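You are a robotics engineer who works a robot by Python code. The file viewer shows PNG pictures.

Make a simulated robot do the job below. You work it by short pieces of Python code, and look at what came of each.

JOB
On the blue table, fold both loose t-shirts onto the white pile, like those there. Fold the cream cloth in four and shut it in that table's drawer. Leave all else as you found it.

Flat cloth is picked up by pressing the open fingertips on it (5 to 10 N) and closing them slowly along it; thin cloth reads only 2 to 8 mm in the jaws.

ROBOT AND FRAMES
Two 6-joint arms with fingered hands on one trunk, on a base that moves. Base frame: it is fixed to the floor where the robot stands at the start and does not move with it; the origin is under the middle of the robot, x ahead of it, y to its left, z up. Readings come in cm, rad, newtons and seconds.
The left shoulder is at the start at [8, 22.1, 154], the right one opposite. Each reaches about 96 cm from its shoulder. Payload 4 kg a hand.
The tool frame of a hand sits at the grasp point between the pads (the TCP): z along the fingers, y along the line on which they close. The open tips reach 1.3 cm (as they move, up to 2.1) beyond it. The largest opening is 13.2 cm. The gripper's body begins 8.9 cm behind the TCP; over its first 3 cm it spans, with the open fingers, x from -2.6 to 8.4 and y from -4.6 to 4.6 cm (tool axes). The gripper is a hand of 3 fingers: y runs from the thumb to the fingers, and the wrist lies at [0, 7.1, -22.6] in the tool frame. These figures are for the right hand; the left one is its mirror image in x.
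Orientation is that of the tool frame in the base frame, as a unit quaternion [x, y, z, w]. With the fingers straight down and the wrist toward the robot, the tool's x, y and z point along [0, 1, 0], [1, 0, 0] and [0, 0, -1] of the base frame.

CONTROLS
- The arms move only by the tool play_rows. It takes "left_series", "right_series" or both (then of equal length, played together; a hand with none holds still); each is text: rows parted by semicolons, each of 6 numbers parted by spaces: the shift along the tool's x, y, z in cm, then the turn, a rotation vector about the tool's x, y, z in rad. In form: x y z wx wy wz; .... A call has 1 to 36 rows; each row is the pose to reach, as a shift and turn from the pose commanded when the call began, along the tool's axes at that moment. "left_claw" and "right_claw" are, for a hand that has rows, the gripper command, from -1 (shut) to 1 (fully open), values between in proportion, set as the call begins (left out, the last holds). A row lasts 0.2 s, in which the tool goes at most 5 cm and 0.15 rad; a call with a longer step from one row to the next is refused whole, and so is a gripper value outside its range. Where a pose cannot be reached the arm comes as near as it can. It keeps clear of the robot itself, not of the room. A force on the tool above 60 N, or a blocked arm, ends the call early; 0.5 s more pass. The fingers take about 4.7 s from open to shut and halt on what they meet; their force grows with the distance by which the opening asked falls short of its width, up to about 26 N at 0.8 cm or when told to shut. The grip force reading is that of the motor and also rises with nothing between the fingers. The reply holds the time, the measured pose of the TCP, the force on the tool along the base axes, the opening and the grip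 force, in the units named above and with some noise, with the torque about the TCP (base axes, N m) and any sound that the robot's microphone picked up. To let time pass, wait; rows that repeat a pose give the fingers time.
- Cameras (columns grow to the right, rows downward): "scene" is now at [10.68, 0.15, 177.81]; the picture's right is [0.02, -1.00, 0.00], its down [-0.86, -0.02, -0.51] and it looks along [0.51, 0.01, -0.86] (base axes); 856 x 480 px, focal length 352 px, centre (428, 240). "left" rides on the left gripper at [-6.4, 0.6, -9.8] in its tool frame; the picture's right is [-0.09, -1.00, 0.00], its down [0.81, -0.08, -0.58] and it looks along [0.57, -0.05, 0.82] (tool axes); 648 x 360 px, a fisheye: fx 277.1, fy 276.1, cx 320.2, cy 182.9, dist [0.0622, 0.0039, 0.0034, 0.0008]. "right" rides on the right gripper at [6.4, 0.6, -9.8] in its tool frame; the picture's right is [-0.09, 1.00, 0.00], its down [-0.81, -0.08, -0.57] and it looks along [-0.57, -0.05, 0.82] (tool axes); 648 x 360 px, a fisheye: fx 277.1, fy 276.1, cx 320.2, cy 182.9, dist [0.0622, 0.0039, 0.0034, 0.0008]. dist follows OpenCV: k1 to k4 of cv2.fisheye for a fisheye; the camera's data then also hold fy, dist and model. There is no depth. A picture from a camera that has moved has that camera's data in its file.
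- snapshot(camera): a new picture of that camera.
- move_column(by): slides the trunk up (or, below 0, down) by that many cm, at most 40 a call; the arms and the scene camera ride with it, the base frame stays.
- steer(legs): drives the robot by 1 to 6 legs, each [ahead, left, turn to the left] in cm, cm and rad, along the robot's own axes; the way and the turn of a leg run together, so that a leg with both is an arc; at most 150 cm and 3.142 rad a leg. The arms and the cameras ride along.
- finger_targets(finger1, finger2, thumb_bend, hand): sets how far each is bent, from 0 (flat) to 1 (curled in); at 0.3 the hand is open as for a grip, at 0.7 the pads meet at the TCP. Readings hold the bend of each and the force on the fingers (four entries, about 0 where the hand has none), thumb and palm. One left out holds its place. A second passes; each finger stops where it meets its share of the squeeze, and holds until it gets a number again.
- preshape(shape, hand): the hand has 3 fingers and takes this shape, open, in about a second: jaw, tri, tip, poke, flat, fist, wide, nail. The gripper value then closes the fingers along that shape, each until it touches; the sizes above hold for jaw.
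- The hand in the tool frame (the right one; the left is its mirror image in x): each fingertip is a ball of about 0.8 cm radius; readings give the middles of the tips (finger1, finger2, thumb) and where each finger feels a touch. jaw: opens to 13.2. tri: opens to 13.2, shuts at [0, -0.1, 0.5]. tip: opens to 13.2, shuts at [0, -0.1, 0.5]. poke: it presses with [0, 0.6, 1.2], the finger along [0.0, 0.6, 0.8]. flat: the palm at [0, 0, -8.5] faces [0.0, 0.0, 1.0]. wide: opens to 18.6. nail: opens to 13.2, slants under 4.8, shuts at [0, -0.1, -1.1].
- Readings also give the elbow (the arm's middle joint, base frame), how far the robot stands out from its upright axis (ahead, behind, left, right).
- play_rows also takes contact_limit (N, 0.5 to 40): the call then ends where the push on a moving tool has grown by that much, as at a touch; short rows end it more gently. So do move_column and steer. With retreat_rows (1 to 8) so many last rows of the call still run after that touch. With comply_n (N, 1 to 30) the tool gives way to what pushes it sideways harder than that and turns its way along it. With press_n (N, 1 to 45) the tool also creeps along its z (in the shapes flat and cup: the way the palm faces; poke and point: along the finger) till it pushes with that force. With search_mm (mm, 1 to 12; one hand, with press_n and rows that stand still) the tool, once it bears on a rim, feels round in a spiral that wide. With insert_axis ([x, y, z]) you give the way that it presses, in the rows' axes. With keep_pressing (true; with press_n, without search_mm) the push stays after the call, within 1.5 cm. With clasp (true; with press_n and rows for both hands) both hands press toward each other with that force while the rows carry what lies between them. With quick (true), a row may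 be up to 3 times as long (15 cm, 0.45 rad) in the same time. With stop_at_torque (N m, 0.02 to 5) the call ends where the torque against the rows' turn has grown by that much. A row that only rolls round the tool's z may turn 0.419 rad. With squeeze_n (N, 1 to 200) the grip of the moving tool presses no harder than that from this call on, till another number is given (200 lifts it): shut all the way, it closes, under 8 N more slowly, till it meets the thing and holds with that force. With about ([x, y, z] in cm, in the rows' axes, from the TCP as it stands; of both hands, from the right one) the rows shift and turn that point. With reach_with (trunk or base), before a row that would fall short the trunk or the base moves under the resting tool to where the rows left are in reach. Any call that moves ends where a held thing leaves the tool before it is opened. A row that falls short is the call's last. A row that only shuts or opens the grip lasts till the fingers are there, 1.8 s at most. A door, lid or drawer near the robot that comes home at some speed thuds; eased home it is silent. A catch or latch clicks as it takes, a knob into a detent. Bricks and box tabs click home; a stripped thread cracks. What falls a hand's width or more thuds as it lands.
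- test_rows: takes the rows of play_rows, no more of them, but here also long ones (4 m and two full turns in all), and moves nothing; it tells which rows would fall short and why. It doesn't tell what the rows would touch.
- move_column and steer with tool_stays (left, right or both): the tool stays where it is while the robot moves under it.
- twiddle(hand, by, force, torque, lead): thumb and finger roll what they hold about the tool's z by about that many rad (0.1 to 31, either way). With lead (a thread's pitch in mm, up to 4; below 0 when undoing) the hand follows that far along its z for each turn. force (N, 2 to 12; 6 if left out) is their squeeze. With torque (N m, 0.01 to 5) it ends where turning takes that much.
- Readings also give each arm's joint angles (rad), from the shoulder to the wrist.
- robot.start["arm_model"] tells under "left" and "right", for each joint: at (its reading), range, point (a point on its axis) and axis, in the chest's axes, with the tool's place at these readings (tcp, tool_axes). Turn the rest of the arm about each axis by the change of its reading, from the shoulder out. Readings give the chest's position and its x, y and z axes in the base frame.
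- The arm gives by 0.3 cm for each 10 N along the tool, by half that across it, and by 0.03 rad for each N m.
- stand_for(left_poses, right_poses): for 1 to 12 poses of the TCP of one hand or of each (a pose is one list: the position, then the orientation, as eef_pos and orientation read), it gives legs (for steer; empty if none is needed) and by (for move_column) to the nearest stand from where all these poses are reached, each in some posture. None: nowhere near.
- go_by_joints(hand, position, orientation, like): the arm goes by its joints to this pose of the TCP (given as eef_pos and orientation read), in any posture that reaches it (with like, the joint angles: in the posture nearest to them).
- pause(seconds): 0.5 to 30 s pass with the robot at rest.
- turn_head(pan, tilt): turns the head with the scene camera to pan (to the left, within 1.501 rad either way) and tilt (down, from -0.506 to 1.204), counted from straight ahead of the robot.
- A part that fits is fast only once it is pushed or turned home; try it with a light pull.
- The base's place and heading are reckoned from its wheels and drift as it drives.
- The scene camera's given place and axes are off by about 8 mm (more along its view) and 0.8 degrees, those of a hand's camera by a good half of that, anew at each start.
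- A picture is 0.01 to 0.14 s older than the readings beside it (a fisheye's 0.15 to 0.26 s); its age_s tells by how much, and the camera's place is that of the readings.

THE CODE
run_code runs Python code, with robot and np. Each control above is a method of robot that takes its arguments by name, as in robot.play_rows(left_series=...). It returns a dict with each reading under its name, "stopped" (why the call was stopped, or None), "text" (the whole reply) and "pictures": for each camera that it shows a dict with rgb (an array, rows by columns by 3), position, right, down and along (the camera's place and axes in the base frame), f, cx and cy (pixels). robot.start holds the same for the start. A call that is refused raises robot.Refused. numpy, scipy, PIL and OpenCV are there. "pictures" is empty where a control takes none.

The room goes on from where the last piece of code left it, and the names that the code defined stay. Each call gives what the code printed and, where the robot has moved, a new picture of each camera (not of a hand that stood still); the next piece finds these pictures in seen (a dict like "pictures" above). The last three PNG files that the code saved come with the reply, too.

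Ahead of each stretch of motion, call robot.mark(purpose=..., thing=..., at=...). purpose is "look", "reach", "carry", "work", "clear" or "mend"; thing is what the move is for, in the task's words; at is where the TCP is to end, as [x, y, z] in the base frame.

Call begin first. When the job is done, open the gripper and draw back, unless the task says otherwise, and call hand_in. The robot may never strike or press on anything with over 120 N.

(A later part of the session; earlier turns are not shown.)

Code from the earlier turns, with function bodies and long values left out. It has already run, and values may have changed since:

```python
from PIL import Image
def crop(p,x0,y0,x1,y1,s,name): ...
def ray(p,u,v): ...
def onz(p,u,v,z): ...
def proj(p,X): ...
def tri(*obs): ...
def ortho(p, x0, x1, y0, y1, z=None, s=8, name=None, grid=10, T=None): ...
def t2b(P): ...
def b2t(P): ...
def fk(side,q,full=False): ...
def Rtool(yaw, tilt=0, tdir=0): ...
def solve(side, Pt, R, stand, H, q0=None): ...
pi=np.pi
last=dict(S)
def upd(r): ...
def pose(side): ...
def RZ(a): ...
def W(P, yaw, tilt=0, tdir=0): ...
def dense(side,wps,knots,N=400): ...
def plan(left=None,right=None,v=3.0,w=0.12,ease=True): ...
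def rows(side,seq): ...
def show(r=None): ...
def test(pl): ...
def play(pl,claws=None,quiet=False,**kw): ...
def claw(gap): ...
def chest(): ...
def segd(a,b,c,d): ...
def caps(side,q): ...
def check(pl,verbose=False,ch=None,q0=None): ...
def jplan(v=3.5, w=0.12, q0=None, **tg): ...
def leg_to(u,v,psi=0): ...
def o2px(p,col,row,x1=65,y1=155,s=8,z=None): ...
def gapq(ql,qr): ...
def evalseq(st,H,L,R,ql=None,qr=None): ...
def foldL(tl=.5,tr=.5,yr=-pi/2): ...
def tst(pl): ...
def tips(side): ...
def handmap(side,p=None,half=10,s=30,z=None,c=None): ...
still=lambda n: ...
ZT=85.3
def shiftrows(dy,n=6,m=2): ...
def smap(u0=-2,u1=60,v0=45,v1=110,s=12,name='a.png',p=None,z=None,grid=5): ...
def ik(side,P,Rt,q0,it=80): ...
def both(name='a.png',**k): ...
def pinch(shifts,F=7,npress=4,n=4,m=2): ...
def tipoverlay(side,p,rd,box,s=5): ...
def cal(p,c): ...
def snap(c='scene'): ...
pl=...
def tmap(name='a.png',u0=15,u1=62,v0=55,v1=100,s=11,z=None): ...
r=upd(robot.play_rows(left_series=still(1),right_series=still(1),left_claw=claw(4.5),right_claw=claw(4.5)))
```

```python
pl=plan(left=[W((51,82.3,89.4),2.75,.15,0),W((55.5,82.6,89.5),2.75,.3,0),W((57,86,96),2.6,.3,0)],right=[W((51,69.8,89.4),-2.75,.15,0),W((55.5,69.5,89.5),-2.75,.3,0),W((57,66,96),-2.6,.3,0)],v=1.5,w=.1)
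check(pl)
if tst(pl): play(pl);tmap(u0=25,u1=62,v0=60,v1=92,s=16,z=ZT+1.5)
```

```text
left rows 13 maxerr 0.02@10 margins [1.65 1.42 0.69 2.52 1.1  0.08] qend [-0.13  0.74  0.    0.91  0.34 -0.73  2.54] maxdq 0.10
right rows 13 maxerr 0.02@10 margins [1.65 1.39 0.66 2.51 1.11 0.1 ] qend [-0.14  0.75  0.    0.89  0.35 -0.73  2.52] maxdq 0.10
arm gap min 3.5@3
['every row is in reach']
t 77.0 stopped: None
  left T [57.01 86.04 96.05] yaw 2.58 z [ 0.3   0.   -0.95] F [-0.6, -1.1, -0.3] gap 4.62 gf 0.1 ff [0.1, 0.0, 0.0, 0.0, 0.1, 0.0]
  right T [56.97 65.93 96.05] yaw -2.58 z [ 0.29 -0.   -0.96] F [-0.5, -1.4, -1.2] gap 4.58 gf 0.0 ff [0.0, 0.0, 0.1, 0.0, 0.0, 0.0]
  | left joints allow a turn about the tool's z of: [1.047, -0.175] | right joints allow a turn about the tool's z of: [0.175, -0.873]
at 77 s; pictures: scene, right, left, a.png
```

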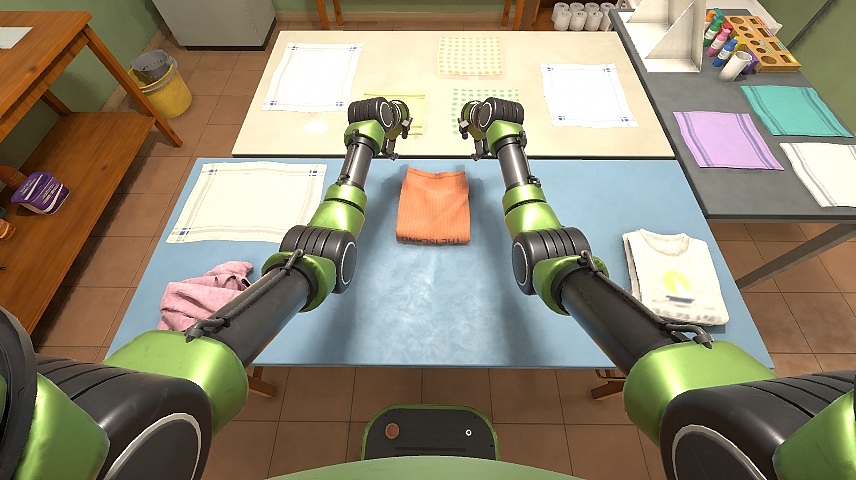

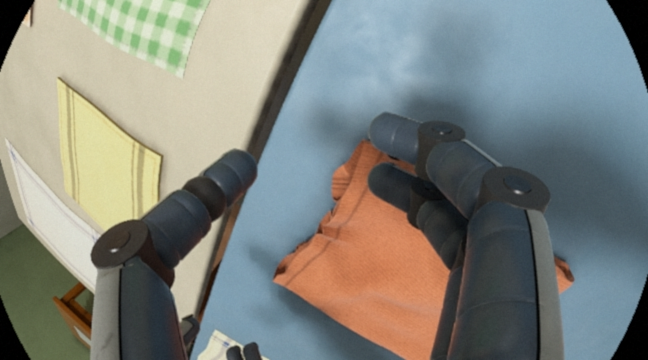

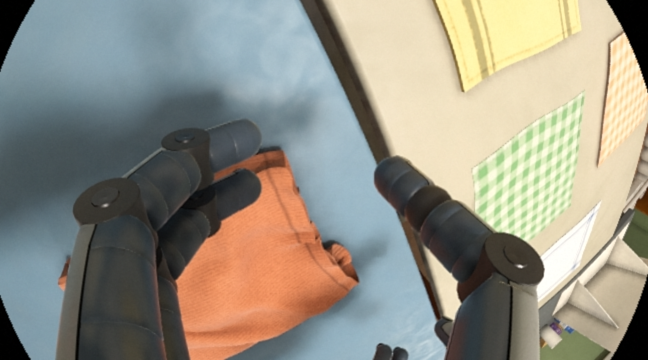

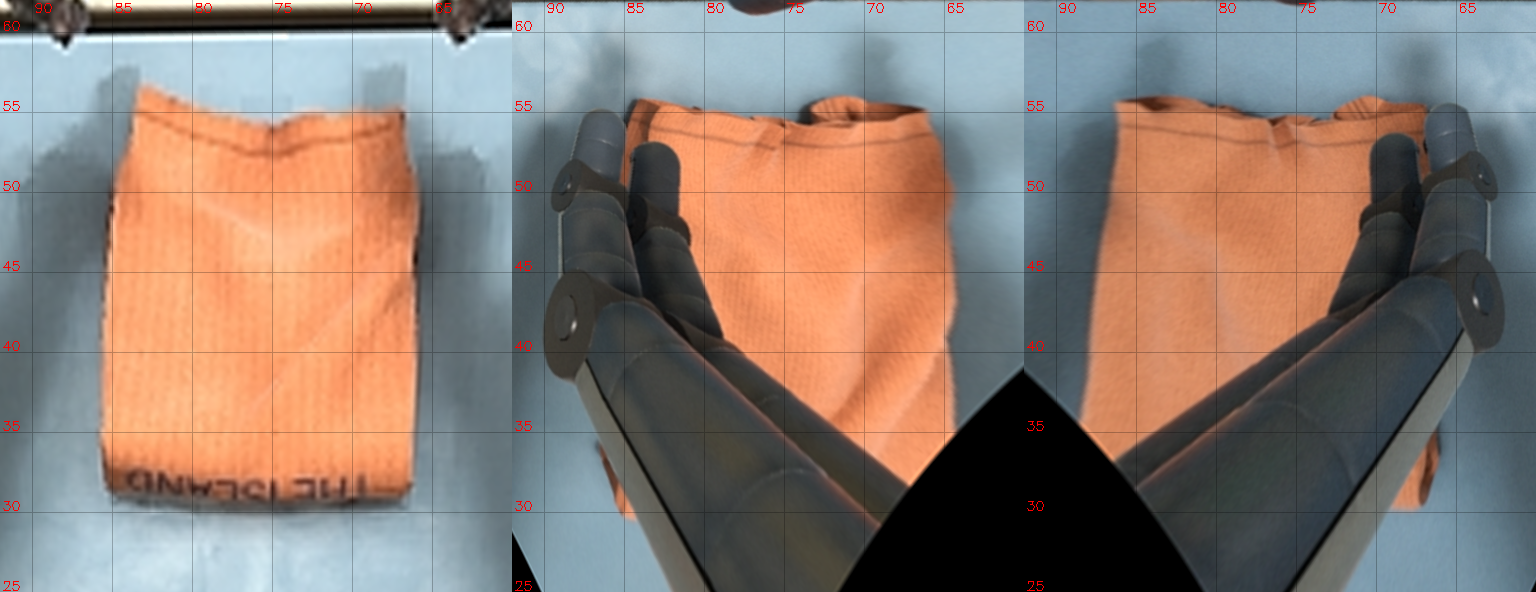

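```python
c0=np.array([42.8,75.8])
ql=np.array(last['left_joint angles'])
for H in (146,149,152):
  for c1 in ([19,62],[20,66],[22,62],[20,58],[24,70]):
    for y0 in (2.72,):
        q=ql.copy();E=[];M=[]
        for t in np.linspace(0,1,13):
            c=c0+(np.array(c1)-c0)*t
            q,e=solve('left',(c[0],c[1],ZT+2.8),Rtool(y0-pi*t),(-25.3,76.3,0),H,q);E.append(e);M.append((q[3],q[5]))
        M=np.array(M);print(H,c1,'maxerr %.1f@%d'%(max(E),np.argmax(E)),'elbow min %.2f wrist min %.2f'%(M[:,0].min(),M[:,1].min()))
```

```text
146 [19, 62] maxerr 4.3@12 elbow min 0.87 wrist min -2.01
146 [20, 66] maxerr 6.5@12 elbow min 0.93 wrist min -2.01
146 [22, 62] maxerr 1.8@12 elbow min 0.68 wrist min -2.01
146 [20, 58] maxerr 0.9@0 elbow min 0.53 wrist min -1.98
146 [24, 70] maxerr 6.3@12 elbow min 0.87 wrist min -2.01
149 [19, 62] maxerr 0.6@0 elbow min 0.72 wrist min -2.01
149 [20, 66] maxerr 3.0@12 elbow min 0.79 wrist min -2.01
149 [22, 62] maxerr 0.6@0 elbow min 0.42 wrist min -1.90
149 [20, 58] maxerr 5.7@12 elbow min 0.36 wrist min -1.80
149 [24, 70] maxerr 2.6@12 elbow min 0.72 wrist min -2.01
152 [19, 62] maxerr 0.2@0 elbow min 0.47 wrist min -1.87
152 [20, 66] maxerr 0.2@0 elbow min 0.59 wrist min -1.98
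152 [22, 62] maxerr 9.1@12 elbow min 0.36 wrist min -1.73
152 [20, 58] maxerr 13.6@12 elbow min 0.36 wrist min -1.68
152 [24, 70] maxerr 0.2@0 elbow min 0.47 wrist min -1.95
at 77 s; pictures: none, as the robot has not moved
```

```python
robot.mark(purpose='reach',thing='orange t-shirt',at=list(t2b([42.8,75.8,ZT+4])))
upd(robot.move_column(by=9))
pl=plan(left=[W((47,80,100),2.66,.1,0),W((42.8,75.8,ZT+5.5),2.7)],right=[W((42,48,105),-2.3,.2,0),W((28,36,106),-2.1,.2,0)],v=3.5)
check(pl)
if tst(pl):
    play(pl,claws=dict(left=1))
    r=play(plan(left=[W((42.8,75.8,ZT+1.5),2.7)],v=.5,ease=False),contact_limit=4)
    print(b2t(tips('left')))
```

```text
left rows 14 maxerr 0.05@13 margins [1.52 1.45 0.82 2.55 1.09 0.  ] qend [-0.34  0.58  0.    0.85  0.09 -0.74  3.  ] maxdq 0.07
right rows 14 maxerr 0.01@13 margins [1.3  1.39 0.77 2.03 0.21 0.51] qend [ 0.57  0.24  0.    1.8   0.83 -1.8   1.76] maxdq 0.12
arm gap min 12.0@0
['every row is in reach']
t 82.4 stopped: None
  left T [42.82 75.77 90.87] yaw 2.70 z [-0.  0. -1.] F [-0.1, -0.4, 0.0] gap 13.2 gf 0.0 ff [0.0, 0.0, 0.0, 0.0, 0.0, 0.0]
  right T [ 27.97  35.94 105.97] yaw -2.09 z [ 0.2   0.   -0.98] F [-0.1, -0.9, -0.9] gap 4.58 gf 0.0 ff [0.0, 0.0, 0.0, 0.1, 0.0, 0.0]
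  | left joints allow a turn about the tool's z of: [1.047, 0.0] | right joints allow a turn about the tool's z of: [1.222, -0.349]
t 85.1 stopped: stopped in row 9 (left hand): the force on the tool changed by as much as was asked; the commanded pose now lies on the row's line, as far along as the tool got
  left T [42.87 75.81 87.2 ] yaw 2.70 z [-0.01  0.01 -1.  ] F [-0.3, -0.5, 2.7] gap 13.11 gf 0.0 ff [0.1, 0.1, 0.0, 0.1, 0.1, 0.0]
  right T [ 28.    36.03 105.95] yaw -2.09 z [ 0.2   0.   -0.98] F [0.2, -0.7, -1.2] gap 4.58 gf 0.0 ff [0.0, 0.1, 0.0, 0.0, 0.1, 0.0]
  | left joints allow a turn about the tool's z of: [0.524, 0.0] | stopped in row 9 (left hand): the force on the tool changed by as much as was asked; the commanded pose now lies on the row's line, as far along as the tool got
[[36.68 80.13 86.69]
 [35.67 77.93 86.76]
 [49.63 72.65 86.77]]
at 85 s; pictures: scene, right, left
```

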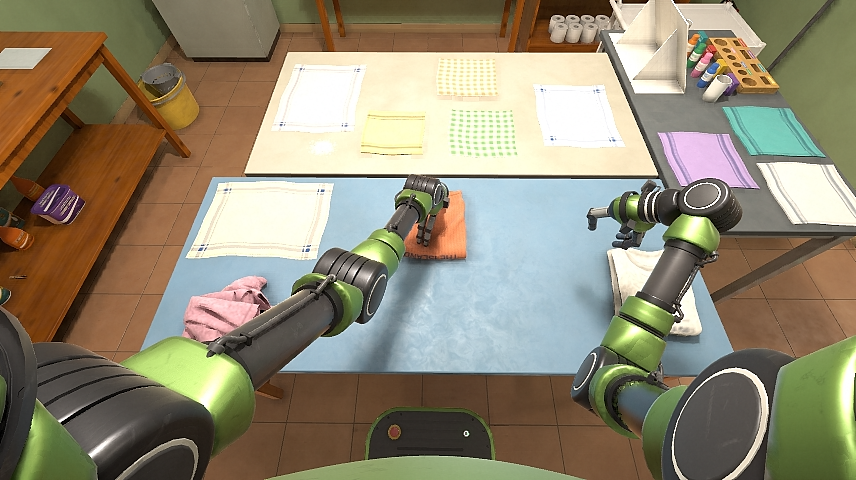

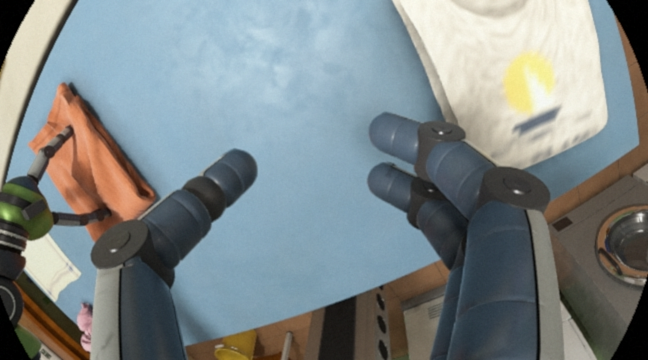

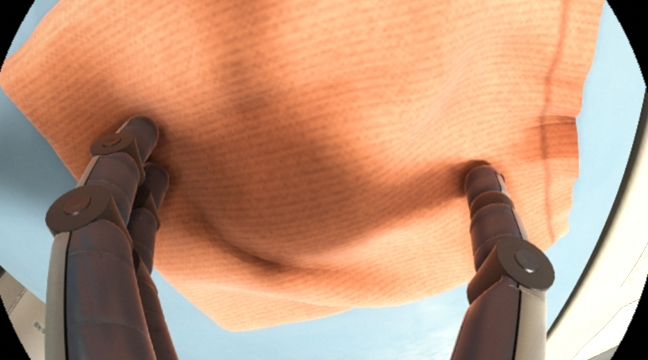

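```python
c1=np.array([21,65.])
def spinpl(t0,t1,n):
    z=pose('left')[0][2]
    return dict(left=[W((*(c0+(c1-c0)*t),z),2.7-pi*t) for t in np.linspace(t0,t1,n+1)[1:]])
robot.mark(purpose='work',thing='orange t-shirt',at=list(t2b([21,65,87.2])))
check(spinpl(0,1,36))
play(spinpl(0,.25,9),press_n=4)
smap(p=snap(),v0=40,v1=105,z=ZT+1.5);
```

```text
left rows 36 maxerr 0.01@0 margins [1.19 1.46 0.5  2.14 0.08 0.17] qend [-0.67  0.67  0.    0.58  0.16 -1.93  0.24] maxdq 0.14
arm gap min 17.2@35
t 87.7 stopped: None
  left T [37.39 73.08 87.18] yaw 1.92 z [ 0.01 -0.01 -1.  ] F [0.8, -0.5, 3.5] gap 13.09 gf 0.0 ff [0.0, 0.0, 0.0, 0.1, 0.0, 0.1]
  right T [ 27.99  36.03 105.96] yaw -2.09 z [ 0.2   0.   -0.98] F [0.1, -0.6, -1.1] gap 4.58 gf 0.0 ff [0.1, 0.0, 0.1, 0.0, 0.0, 0.0]
  | left joints allow a turn about the tool's z of: [0.524, -0.698]
at 88 s; pictures: scene, left, a.png
```

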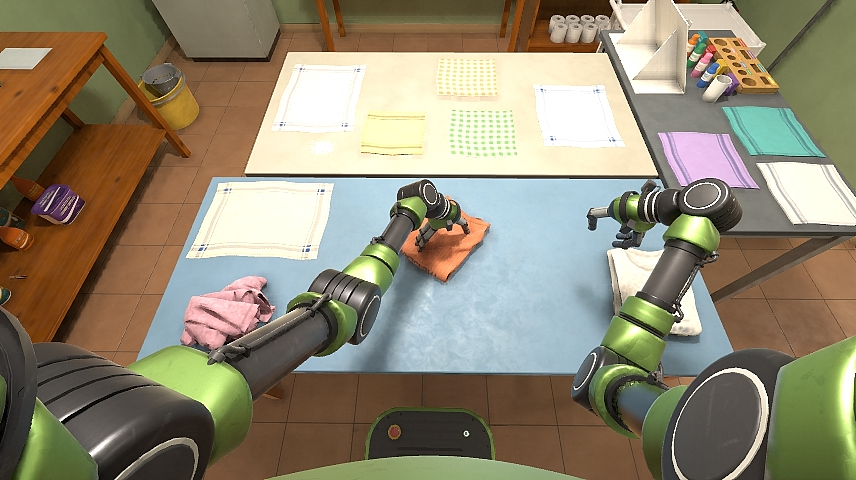

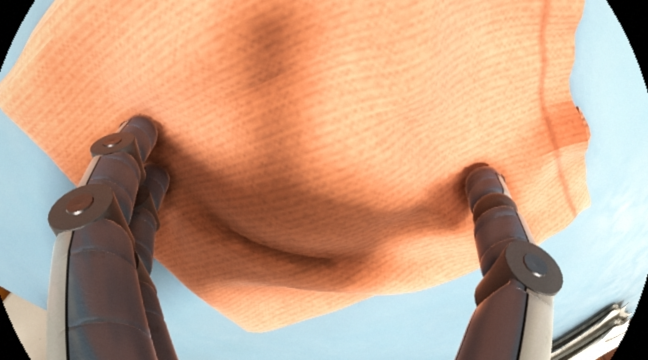

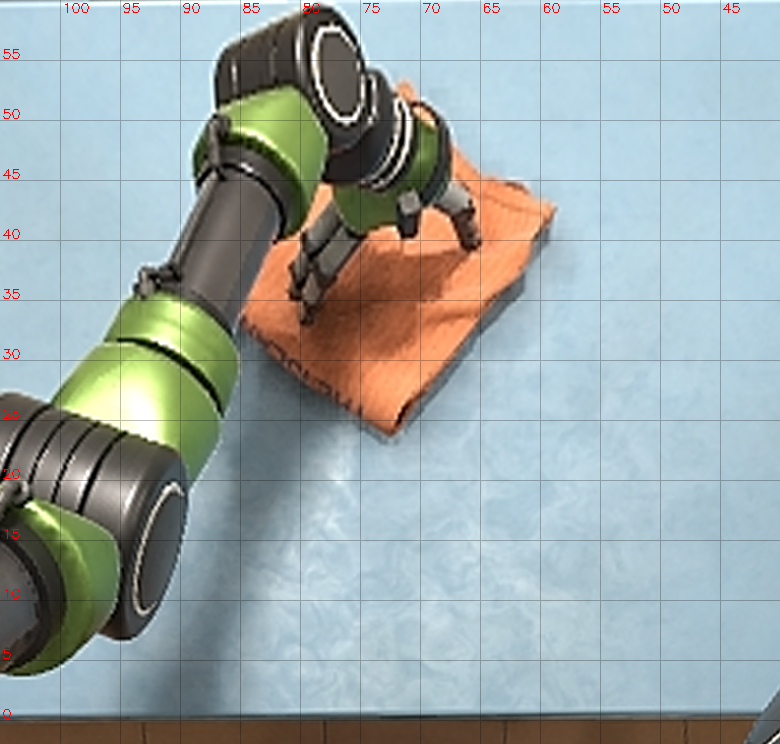

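```python
play(spinpl(.25,1,24),press_n=4)
robot.mark(purpose='clear',thing='orange t-shirt',at=list(t2b([22,80,100])))
pl=plan(left=[W((21,65,91.5),-.40,.05,-.7),W((22,72,98),.6,.3,-.6),W((22,80,100),1.6,.15,-.5)],v=3.2,w=.13)
check(pl)
if tst(pl): play(pl)
smap(p=snap(),v0=0,v1=100,u1=45,z=ZT+2,s=14);
```

```text
t 93.7 stopped: None
  left T [20.97 65.01 87.12] yaw -0.44 z [ 0.   -0.01 -1.  ] F [1.2, 0.1, 4.6] gap 13.11 gf 0.0 ff [0.1, 0.0, 0.0, 0.0, 0.1, 0.0]
  right T [ 28.    36.03 105.95] yaw -2.09 z [ 0.2   0.   -0.98] F [0.3, -0.6, -1.1] gap 4.58 gf 0.1 ff [0.0, 0.0, 0.0, 0.0, 0.1, 0.0]
  | left joints allow a turn about the tool's z of: [3.316, -2.793]
left rows 20 maxerr 3.93@3 margins [1.2  1.16 0.65 2.13 0.   1.07] qend [-0.25  0.01  0.    1.91  0.7  -1.54  1.93] maxdq 0.22
arm gap min 17.3@0
['left hand would fall short: row 2, 3, 4, 5, 6, 7, 8, 9, 10, 11, 12, 13, 14, 15, 16, 17, 18 (row 2: joint 5 at its end (1 is at the shoulder); short by 2.9 cm and 0.052 rad; another posture of the arm reaches the last pose; with reach_with the robot looks for a place from which the rows are in reach)']
at 94 s; pictures: scene, left, a.png
```

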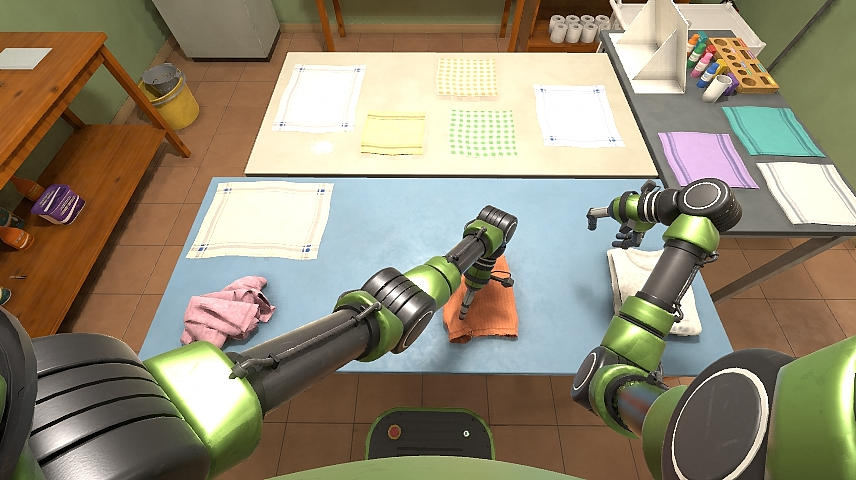

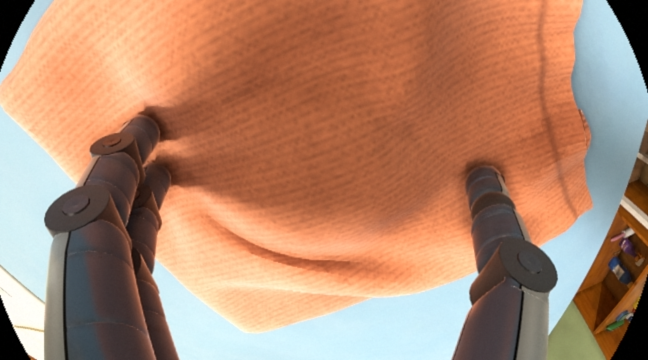

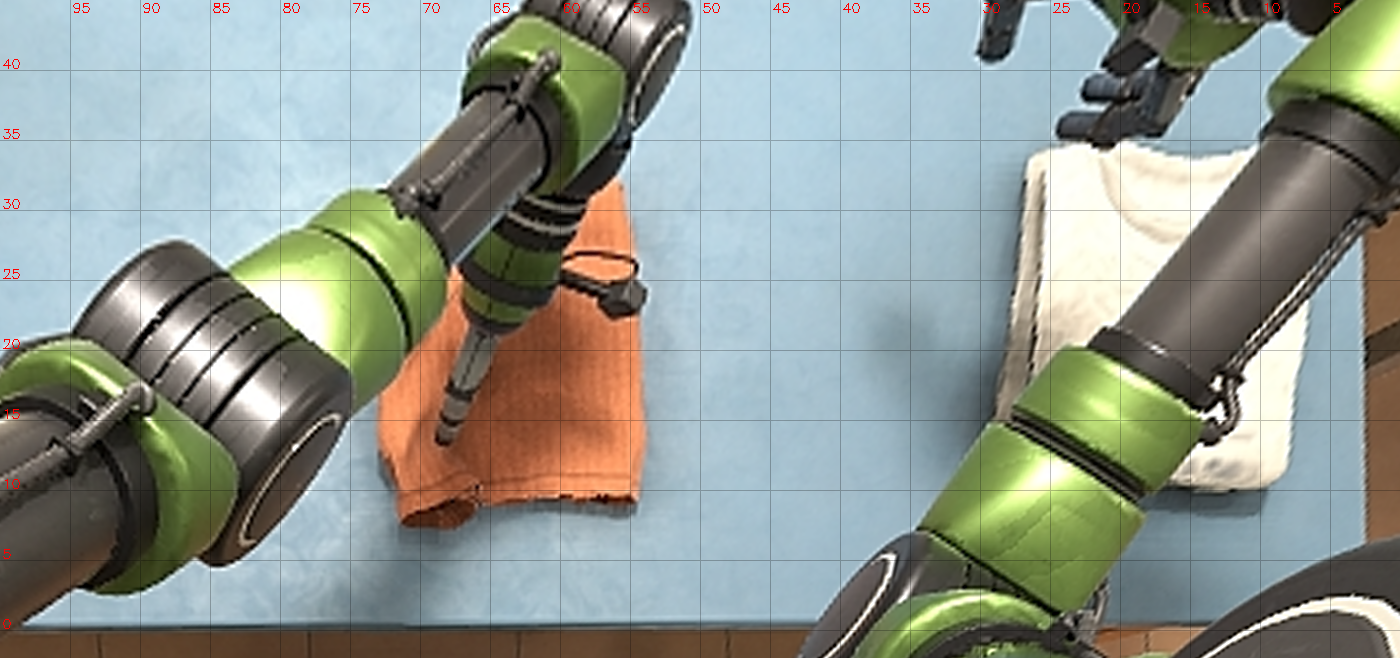

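```python
pl=jplan(left=[W((23,63.5,91.5),-.42,.1,-.7),W((27,68,98),.5,.3,-.6),W((24,80,100),1.9,.1,-.3)],v=3.2,w=.13)
check(pl);print(b2t(np.array([p for p,R in pl['left']]))[:8])
if tst(pl): play(pl,claws=dict(left=claw(6)))
smap(p=snap(),v0=0,v1=100,u1=45,z=ZT+2,s=14);
```

```text
jplan ik err left 0.8652704614956628 [-0.67  0.6   0.    0.86  0.18 -2.01  0.28]
left rows 22 maxerr 0.01@21 margins [1.2  1.19 0.63 2.23 0.01 0.79] qend [-0.28  0.04  0.    1.89  0.57 -1.4   2.21] maxdq 0.14
arm gap min 16.7@1
[[21.4  64.69 88.51]
 [23.2  63.39 90.72]
 [24.56 62.61 92.48]
 [25.27 62.58 93.52]
 [25.81 62.87 94.46]
 [26.23 63.41 95.38]
 [26.55 64.21 96.25]
 [26.78 65.29 97.03]]
['every row is in reach']
t 99.3 stopped: None
  left T [ 23.95  80.   100.04] yaw 1.89 z [ 0.09 -0.02 -1.  ] F [0.1, -0.9, 0.2] gap 5.94 gf 0.0 ff [0.1, 0.0, 0.0, 0.0, 0.0, 0.0]
  right T [ 28.    36.05 105.96] yaw -2.09 z [ 0.2   0.   -0.98] F [-0.6, -0.3, -1.0] gap 4.58 gf 0.1 ff [0.0, 0.0, 0.0, 0.1, 0.2, 0.1]
  | left joints allow a turn about the tool's z of: [0.873, -0.698]
at 99 s; pictures: scene, left, a.png
```

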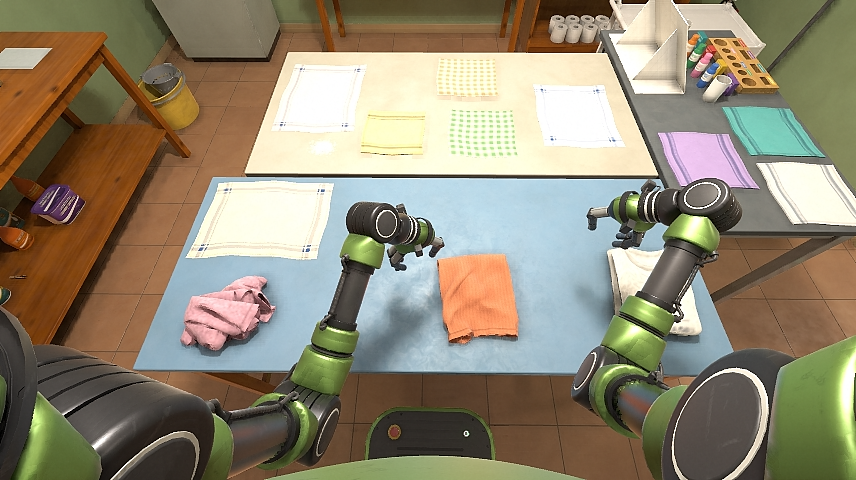

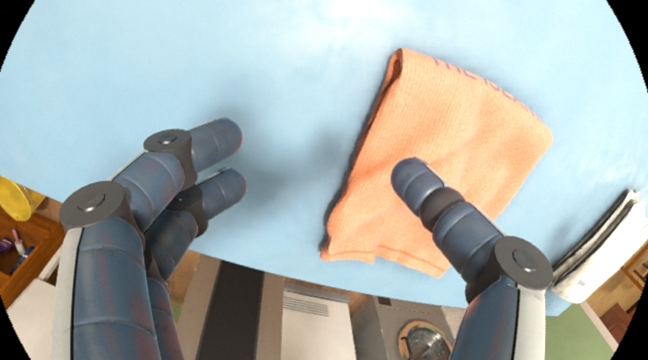

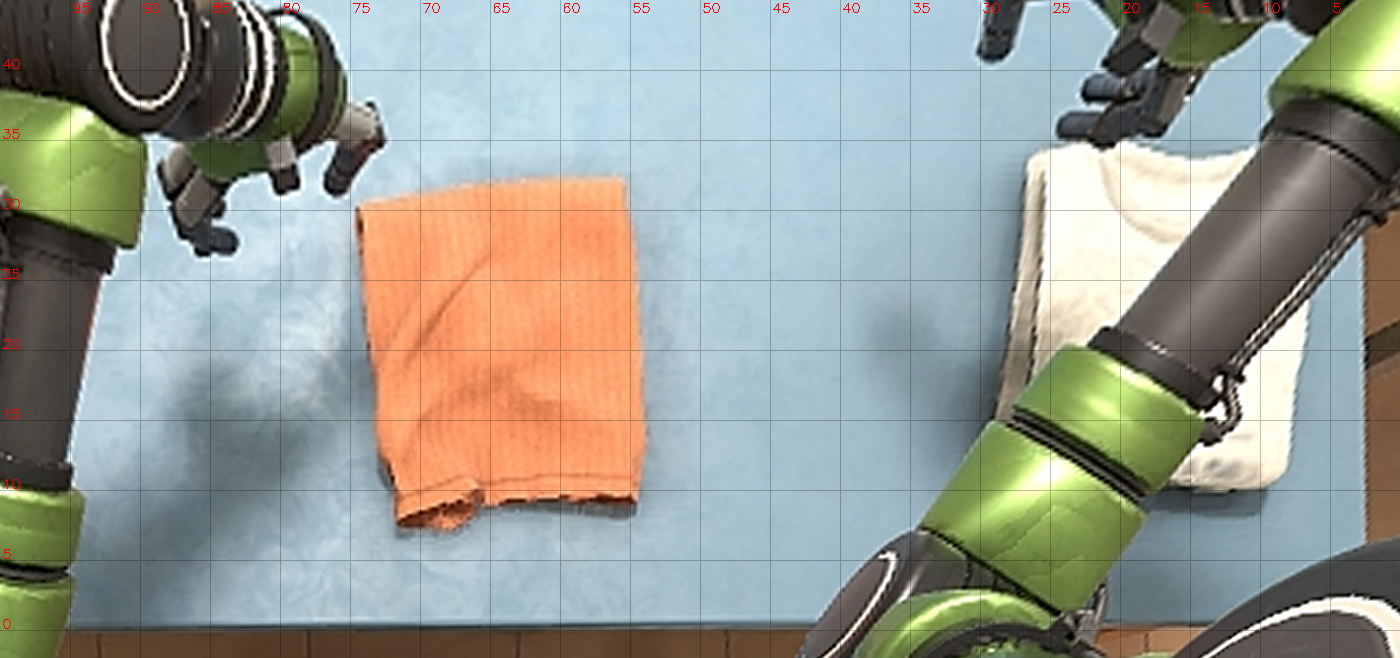

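```python
robot.mark(purpose='reach',thing='orange t-shirt',at=list(t2b([11.8,70.3,ZT+6])))
r=upd(robot.steer(legs=[leg_to(-35,60,.06)]));show(r);print(b2t(chest()[0]))
pp=snap();ortho(pp,-5,65,-5,155,s=9,T=t2b,z=ZT,name='b.png')
pl=plan(left=[W((12.5,72,96),2.45),W((11.8,70.3,ZT+6),2.7)],right=[W((14,42,101),-2.35,.1,0),W((12.3,56.4,ZT+6),-2.55)],v=3.5)
check(pl)
if tst(pl): play(pl,claws=dict(left=claw(4.2),right=claw(4.2)));both(z=ZT+1.5)
```

```text
t 101.4 stopped: None
  left T [ 14.23  67.48 100.08] yaw 1.97 z [ 0.1  -0.01 -1.  ] F [-0.1, -0.3, 0.1] gap 5.94 gf 0.2 ff [0.0, 0.0, 0.0, 0.0, 0.0, 0.1]
  right T [ 21.42  23.93 105.96] yaw -2.02 z [ 0.2   0.02 -0.98] F [0.4, -1.2, -1.1] gap 4.58 gf 0.1 ff [0.0, 0.1, 0.0, 0.0, 0.0, 0.1]
[-34.65  60.1  150.99]
left rows 13 maxerr 0.02@12 margins [1.53 1.07 0.66 2.32 0.61 0.06] qend [-0.34 -0.08  0.    1.78  0.13 -1.01  2.94] maxdq 0.08
right rows 13 maxerr 0.00@6 margins [1.33 1.01 0.48 2.04 0.23 0.08] qend [-0.34 -0.09  0.    1.79  0.14 -1.01  2.93] maxdq 0.11
arm gap min 4.9@12
['every row is in reach']
t 105.2 stopped: None
  left T [11.83 70.49 91.25] yaw 2.70 z [-0. -0. -1.] F [0.0, -0.2, 0.4] gap 4.2 gf 0.1 ff [0.1, 0.1, 0.1, 0.0, 0.0, 0.0]
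  right T [12.33 56.53 91.21] yaw -2.55 z [-0. -0. -1.] F [0.2, -0.4, -0.2] gap 4.16 gf 0.0 ff [0.0, 0.1, 0.0, 0.0, 0.0, 0.0]
  | left joints allow a turn about the tool's z of: [1.745, 0.0] | right joints allow a turn about the tool's z of: [0.0, -1.745]
at 105 s; pictures: scene, right, left, b.png, a.png
```

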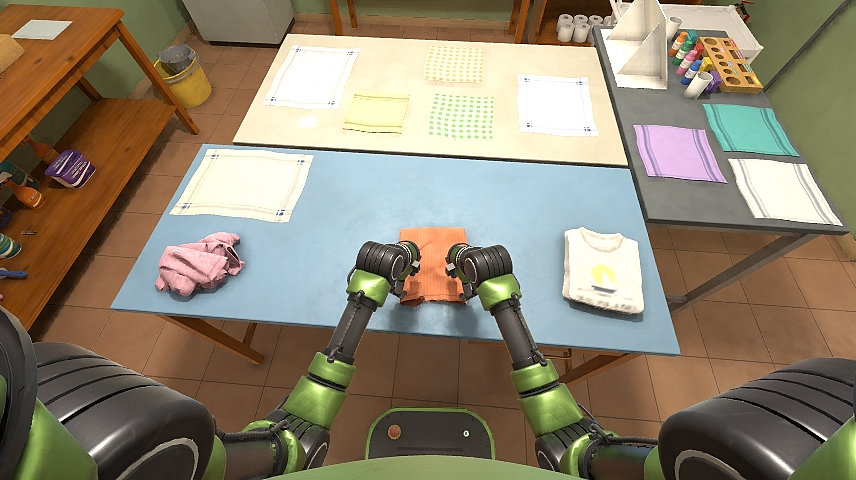

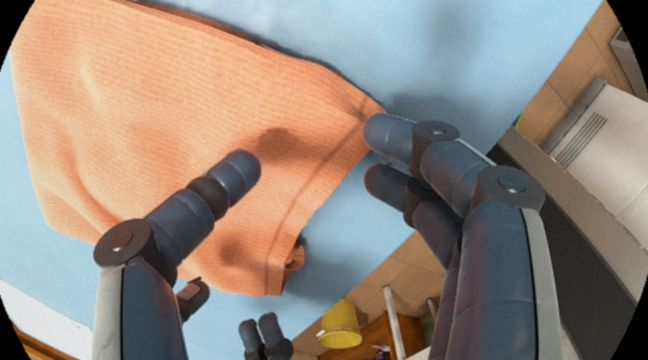

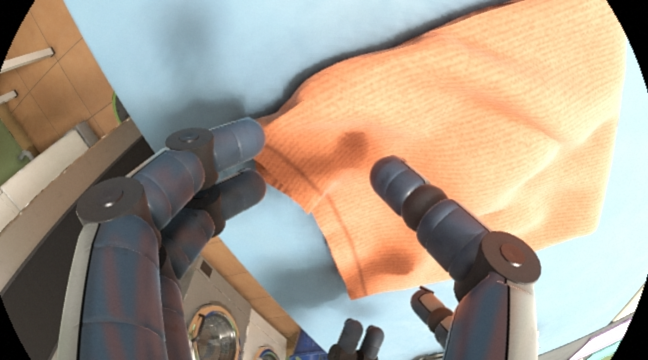

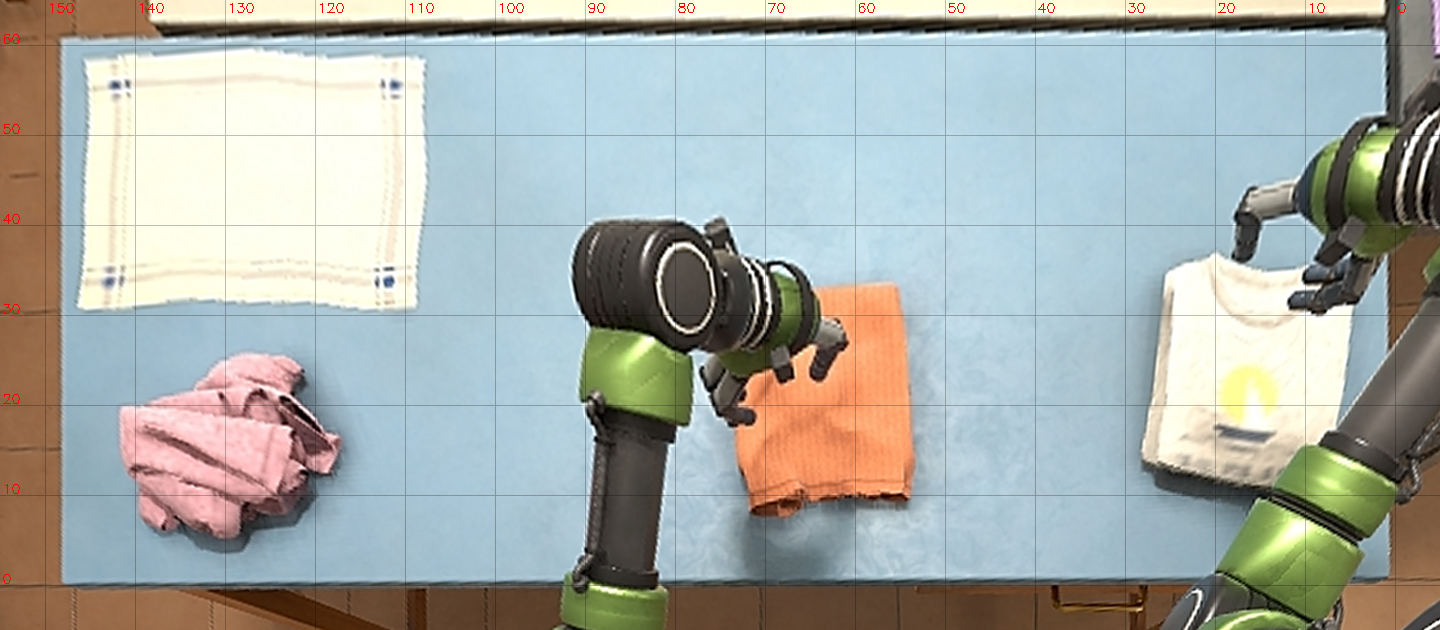

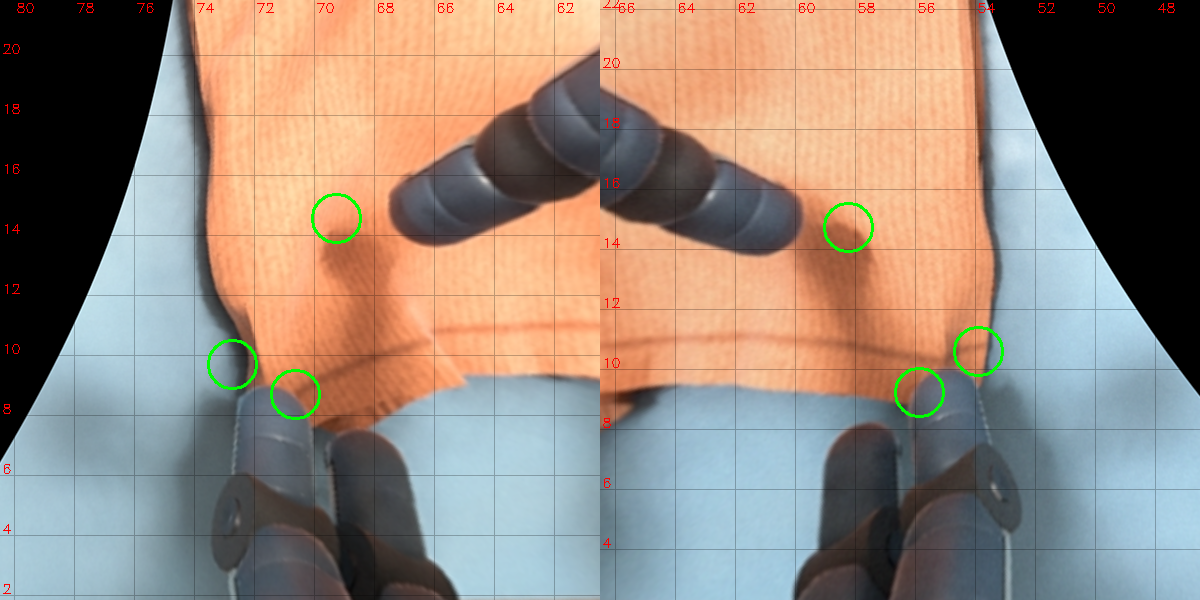

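```python
def pinch(shifts,F=7,npress=5,n=4,m=3):
    r=upd(robot.play_rows(**{s+'_series':still(npress) for s in shifts},press_n=F))
    print('pressed',[(s,round(float(pose(s)[0][2]),2),last[s+'_contact_force']) for s in shifts])
    a={}
    for s,d in shifts.items(): a[s+'_series']=shiftrows(d,n,m);a[s+'_claw']=-1
    r=upd(robot.play_rows(**a,press_n=F));show(r);return r
play(plan(left=[W((12.7,70.0,ZT+2.1),2.7)],right=[W((13.2,56.5,ZT+2.1),-2.57)],v=1.3,w=.08),quiet=True)
pinch(dict(left=-1.2,right=-1.2),F=8,n=5,m=6)
robot.mark(purpose='carry',thing='orange t-shirt',at=list(t2b([32,22,93])))
pl=plan(left=[W((15,69.9,92),2.7),W((18.5,70.3,99),2.7)],right=[W((15.6,57.1,92),-2.57),W((19.2,57.2,99),-2.57)],v=1.8,w=.1)
check(pl);play(pl);
```

```text
pressed [('left', 87.11, [-0.6, 0.3, 6.1]), ('right', 87.03, [-1.3, -0.3, 6.8])]
t 111.5 stopped: None
  left T [13.85 69.43 87.07] yaw 2.70 z [ 0.01 -0.   -1.  ] F [-0.5, 0.0, 5.9] gap 0.55 gf 26.3 ff [0.0, 0.0, 0.0, 0.0, 0.1, 0.0]
  right T [14.31 57.19 87.03] yaw -2.57 z [ 0.01  0.   -1.  ] F [-0.3, 0.4, 6.4] gap 0.64 gf 26.1 ff [0.0, 0.0, 0.1, 0.0, 0.0, 0.0]
  | left_mean force: [-1.08, 0.05, 8.02] | right_mean force: [-1.3, -0.95, 7.95] | left joints allow a turn about the tool's z of: [2.269, 0.0] | right joints allow a turn about the tool's z of: [0.0, -2.094]
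left rows 10 maxerr 0.01@8 margins [1.52 1.14 0.79 2.72 0.8  0.07] qend [-0.3   0.12  0.    1.78  0.14 -1.21  2.93] maxdq 0.05
right rows 10 maxerr 0.01@8 margins [1.53 1.12 0.78 2.72 0.79 0.07] qend [-0.29  0.11  0.    1.79  0.15 -1.21  2.92] maxdq 0.05
arm gap min 3.4@0
t 114.1 stopped: None
  left T [18.49 70.34 98.75] yaw 2.70 z [-0.01  0.01 -1.  ] F [0.0, -0.6, -0.2] gap 0.53 gf 26.1 ff [0.0, 0.0, 0.0, 0.1, 0.1, 0.0]
  right T [19.26 57.14 98.59] yaw -2.57 z [-0.01 -0.   -1.  ] F [-0.3, -0.2, -1.7] gap 0.64 gf 25.6 ff [0.0, 0.1, 0.0, 0.1, 0.0, 0.0]
  | left joints allow a turn about the tool's z of: [1.571, 0.0] | right joints allow a turn about the tool's z of: [0.0, -1.571]
at 114 s; pictures: scene, right, left
```

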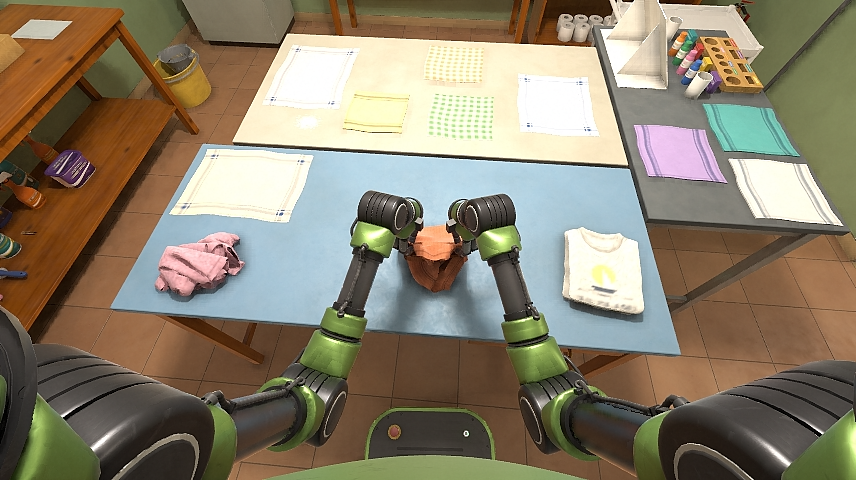

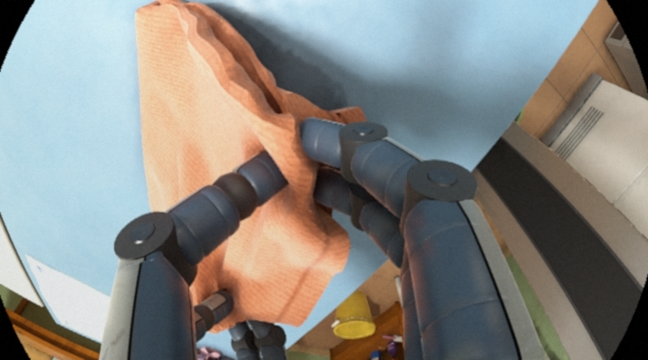

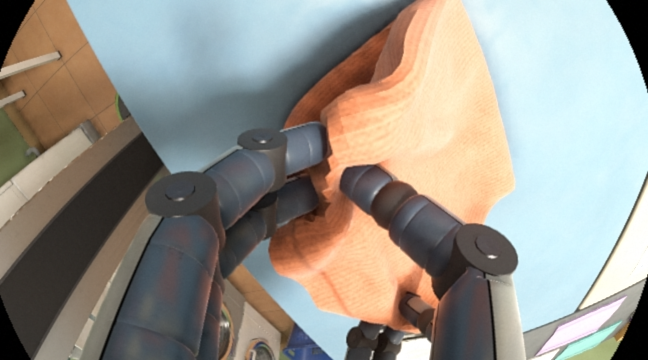

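```python
crop(snap(),380,200,500,310,9,'a.png')
crop(snap('right'),120,0,420,340,3,'b.png')
crop(snap('left'),240,0,540,340,3,'c.png')
```

```text
at 114 s; pictures: a.png, b.png, c.png
```

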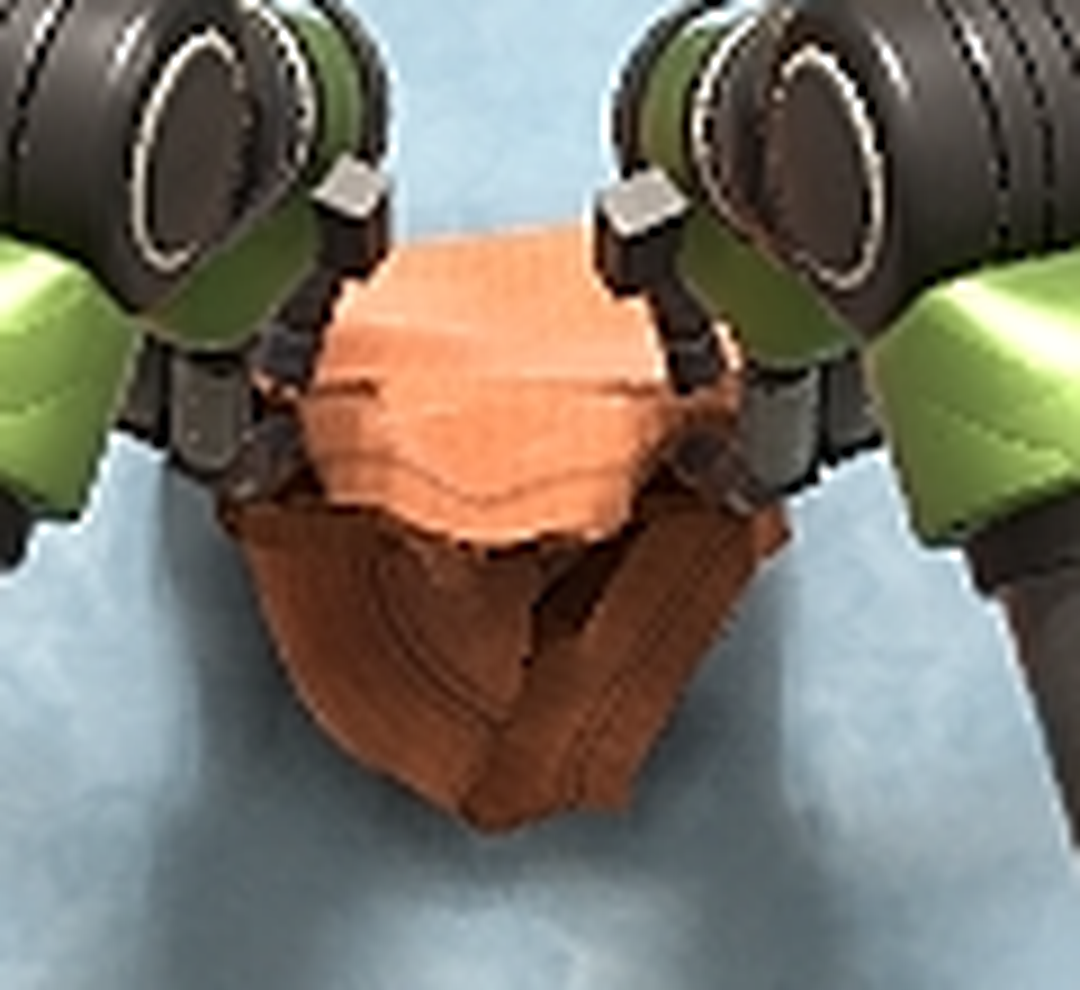

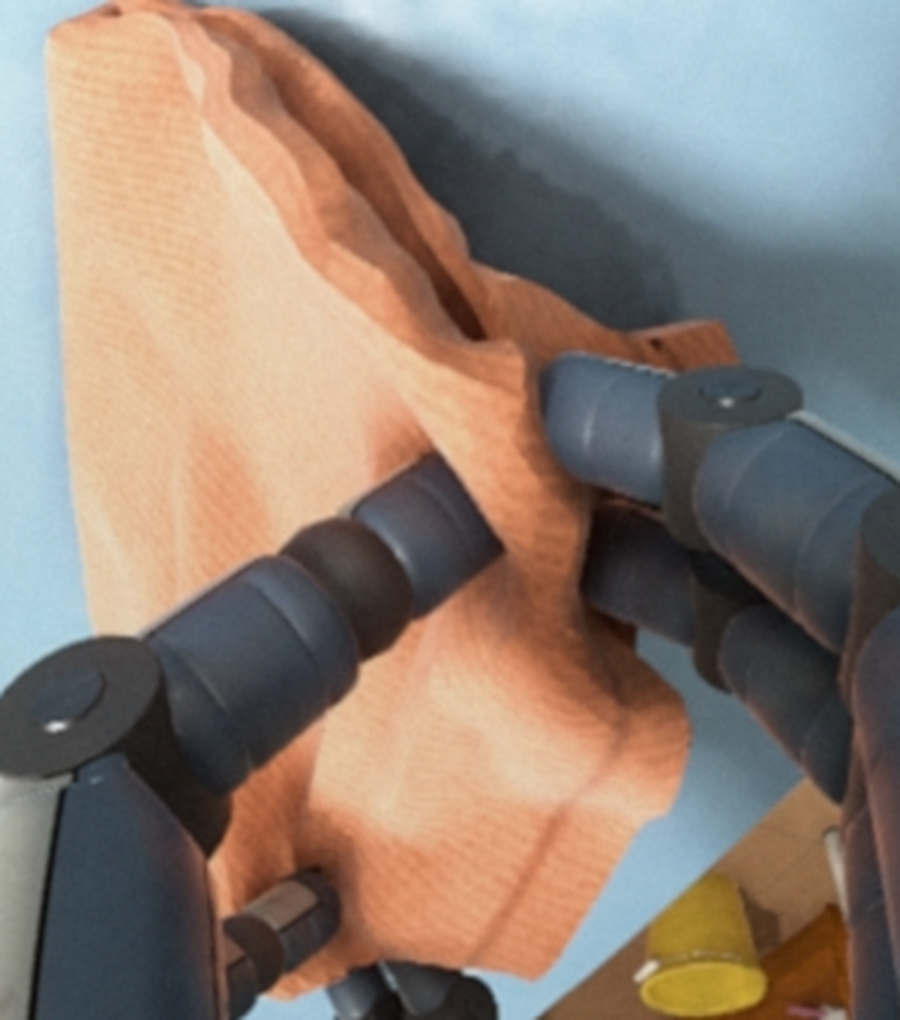

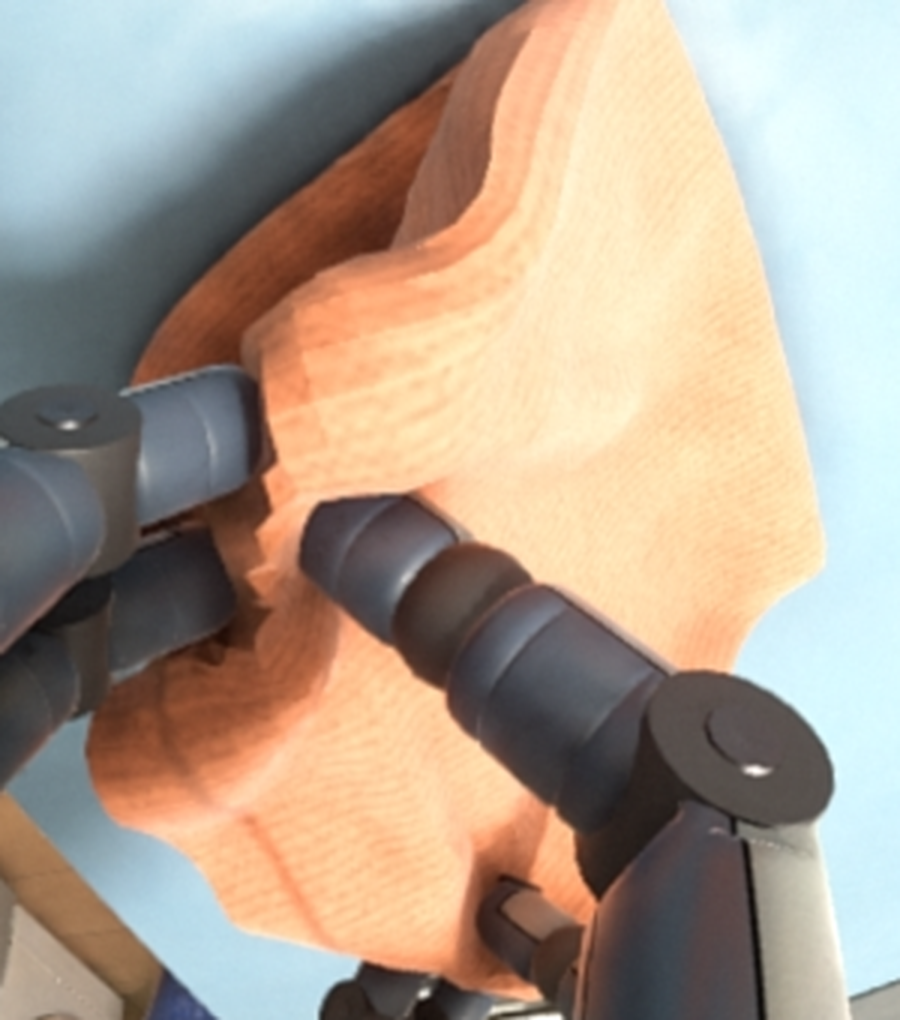

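```python
p=snap()
for nm,(a,b) in dict(tip=(490,832),tip2=(630,810),Rsh=(785,535),Lside=(300,690),Lside2=(230,510)).items():
    print(nm,[b2t(onz(p,380+a/9-.5,200+b/9-.5,z)) for z in (85.8,89,93,97)])
pl_=snap('left');pr_=snap('right')
print('fold L',b2t(onz(pl_,440,0,86.5)),'fold R',b2t(onz(pr_,165,3,86.5)),b2t(onz(pl_,514,188,86.5)))
print('Lside in left cam',[b2t(onz(pl_,300,105,z)) for z in (86,88,90,92)])
print('Rsh',tri((p,380+785/9-.5,200+535/9-.5),(pr_,120+725/3,325/3)), b2t(tri((p,380+785/9-.5,200+535/9-.5),(pr_,120+725/3,325/3))[0]))
```

```text
tip [array([11.86, 62.76, 85.8 ]), array([10.56, 62.71, 89.  ]), array([ 8.94, 62.64, 93.  ]), array([ 7.32, 62.57, 97.  ])]
tip2 [array([12.93, 58.62, 85.8 ]), array([11.59, 58.71, 89.  ]), array([ 9.92, 58.83, 93.  ]), array([ 8.25, 58.95, 97.  ])]
Rsh [array([22.64, 54.26, 85.8 ]), array([20.95, 54.51, 89.  ]), array([18.85, 54.83, 93.  ]), array([16.74, 55.14, 97.  ])]
Lside [array([16.  , 68.94, 85.8 ]), array([14.55, 68.66, 89.  ]), array([12.74, 68.31, 93.  ]), array([10.93, 67.97, 97.  ])]
Lside2 [array([22.02, 71.82, 85.8 ]), array([20.35, 71.44, 89.  ]), array([18.27, 70.97, 93.  ]), array([16.2 , 70.49, 97.  ])]
fold L [29.43 74.39 86.5 ] fold R [33.02 55.61 86.5 ] [35.57 53.84 86.5 ]
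Lside in left cam [array([16.43, 69.53, 86.  ]), array([16.82, 70.11, 88.  ]), array([17.21, 70.7 , 90.  ]), array([17.6 , 71.29, 92.  ])]
Rsh (array([78.57, 20.82, 94.99]), [0.06192901962070451, 0.06192901962072341]) [17.77 54.92 94.99]
at 114 s; pictures: none, as the robot has not moved
```

```python
robot.mark(purpose='mend',thing='orange t-shirt',at=list(t2b([13.5,56.5,87.8])))
pl=plan(left=[W((17.5,69.6,96),2.7),W((17,68.6,93.5),2.7)],right=[W((15.5,56.6,92.5),-2.57),W((13.5,56.3,87.8),-2.57)],v=1.6,w=.1)
check(pl);play(pl)
crop(snap(),380,200,500,330,8,'a.png')
```

```text
left rows 10 maxerr 0.01@7 margins [1.52 1.22 0.79 2.72 0.8  0.04] qend [-0.35  0.07  0.    1.68  0.12 -1.06  2.96] maxdq 0.02
right rows 10 maxerr 0.01@8 margins [1.54 1.09 0.78 2.72 0.81 0.07] qend [-0.32 -0.06  0.    1.66  0.15 -0.91  2.91] maxdq 0.04
arm gap min 4.2@0
t 116.9 stopped: None
  left T [17.02 68.57 93.47] yaw 2.70 z [ 0. -0. -1.] F [-0.4, -1.4, -0.1] gap 0.53 gf 26.2 ff [0.0, 0.0, 0.0, 0.0, 0.0, 0.0]
  right T [13.46 56.23 87.88] yaw -2.57 z [ 0.  0. -1.] F [0.6, 1.0, 1.0] gap 0.64 gf 26.4 ff [0.1, 0.0, 0.0, 0.1, 0.0, 0.0]
  | left joints allow a turn about the tool's z of: [1.92, 0.0] | right joints allow a turn about the tool's z of: [0.0, -2.094]
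at 117 s; pictures: scene, right, left, a.png
```

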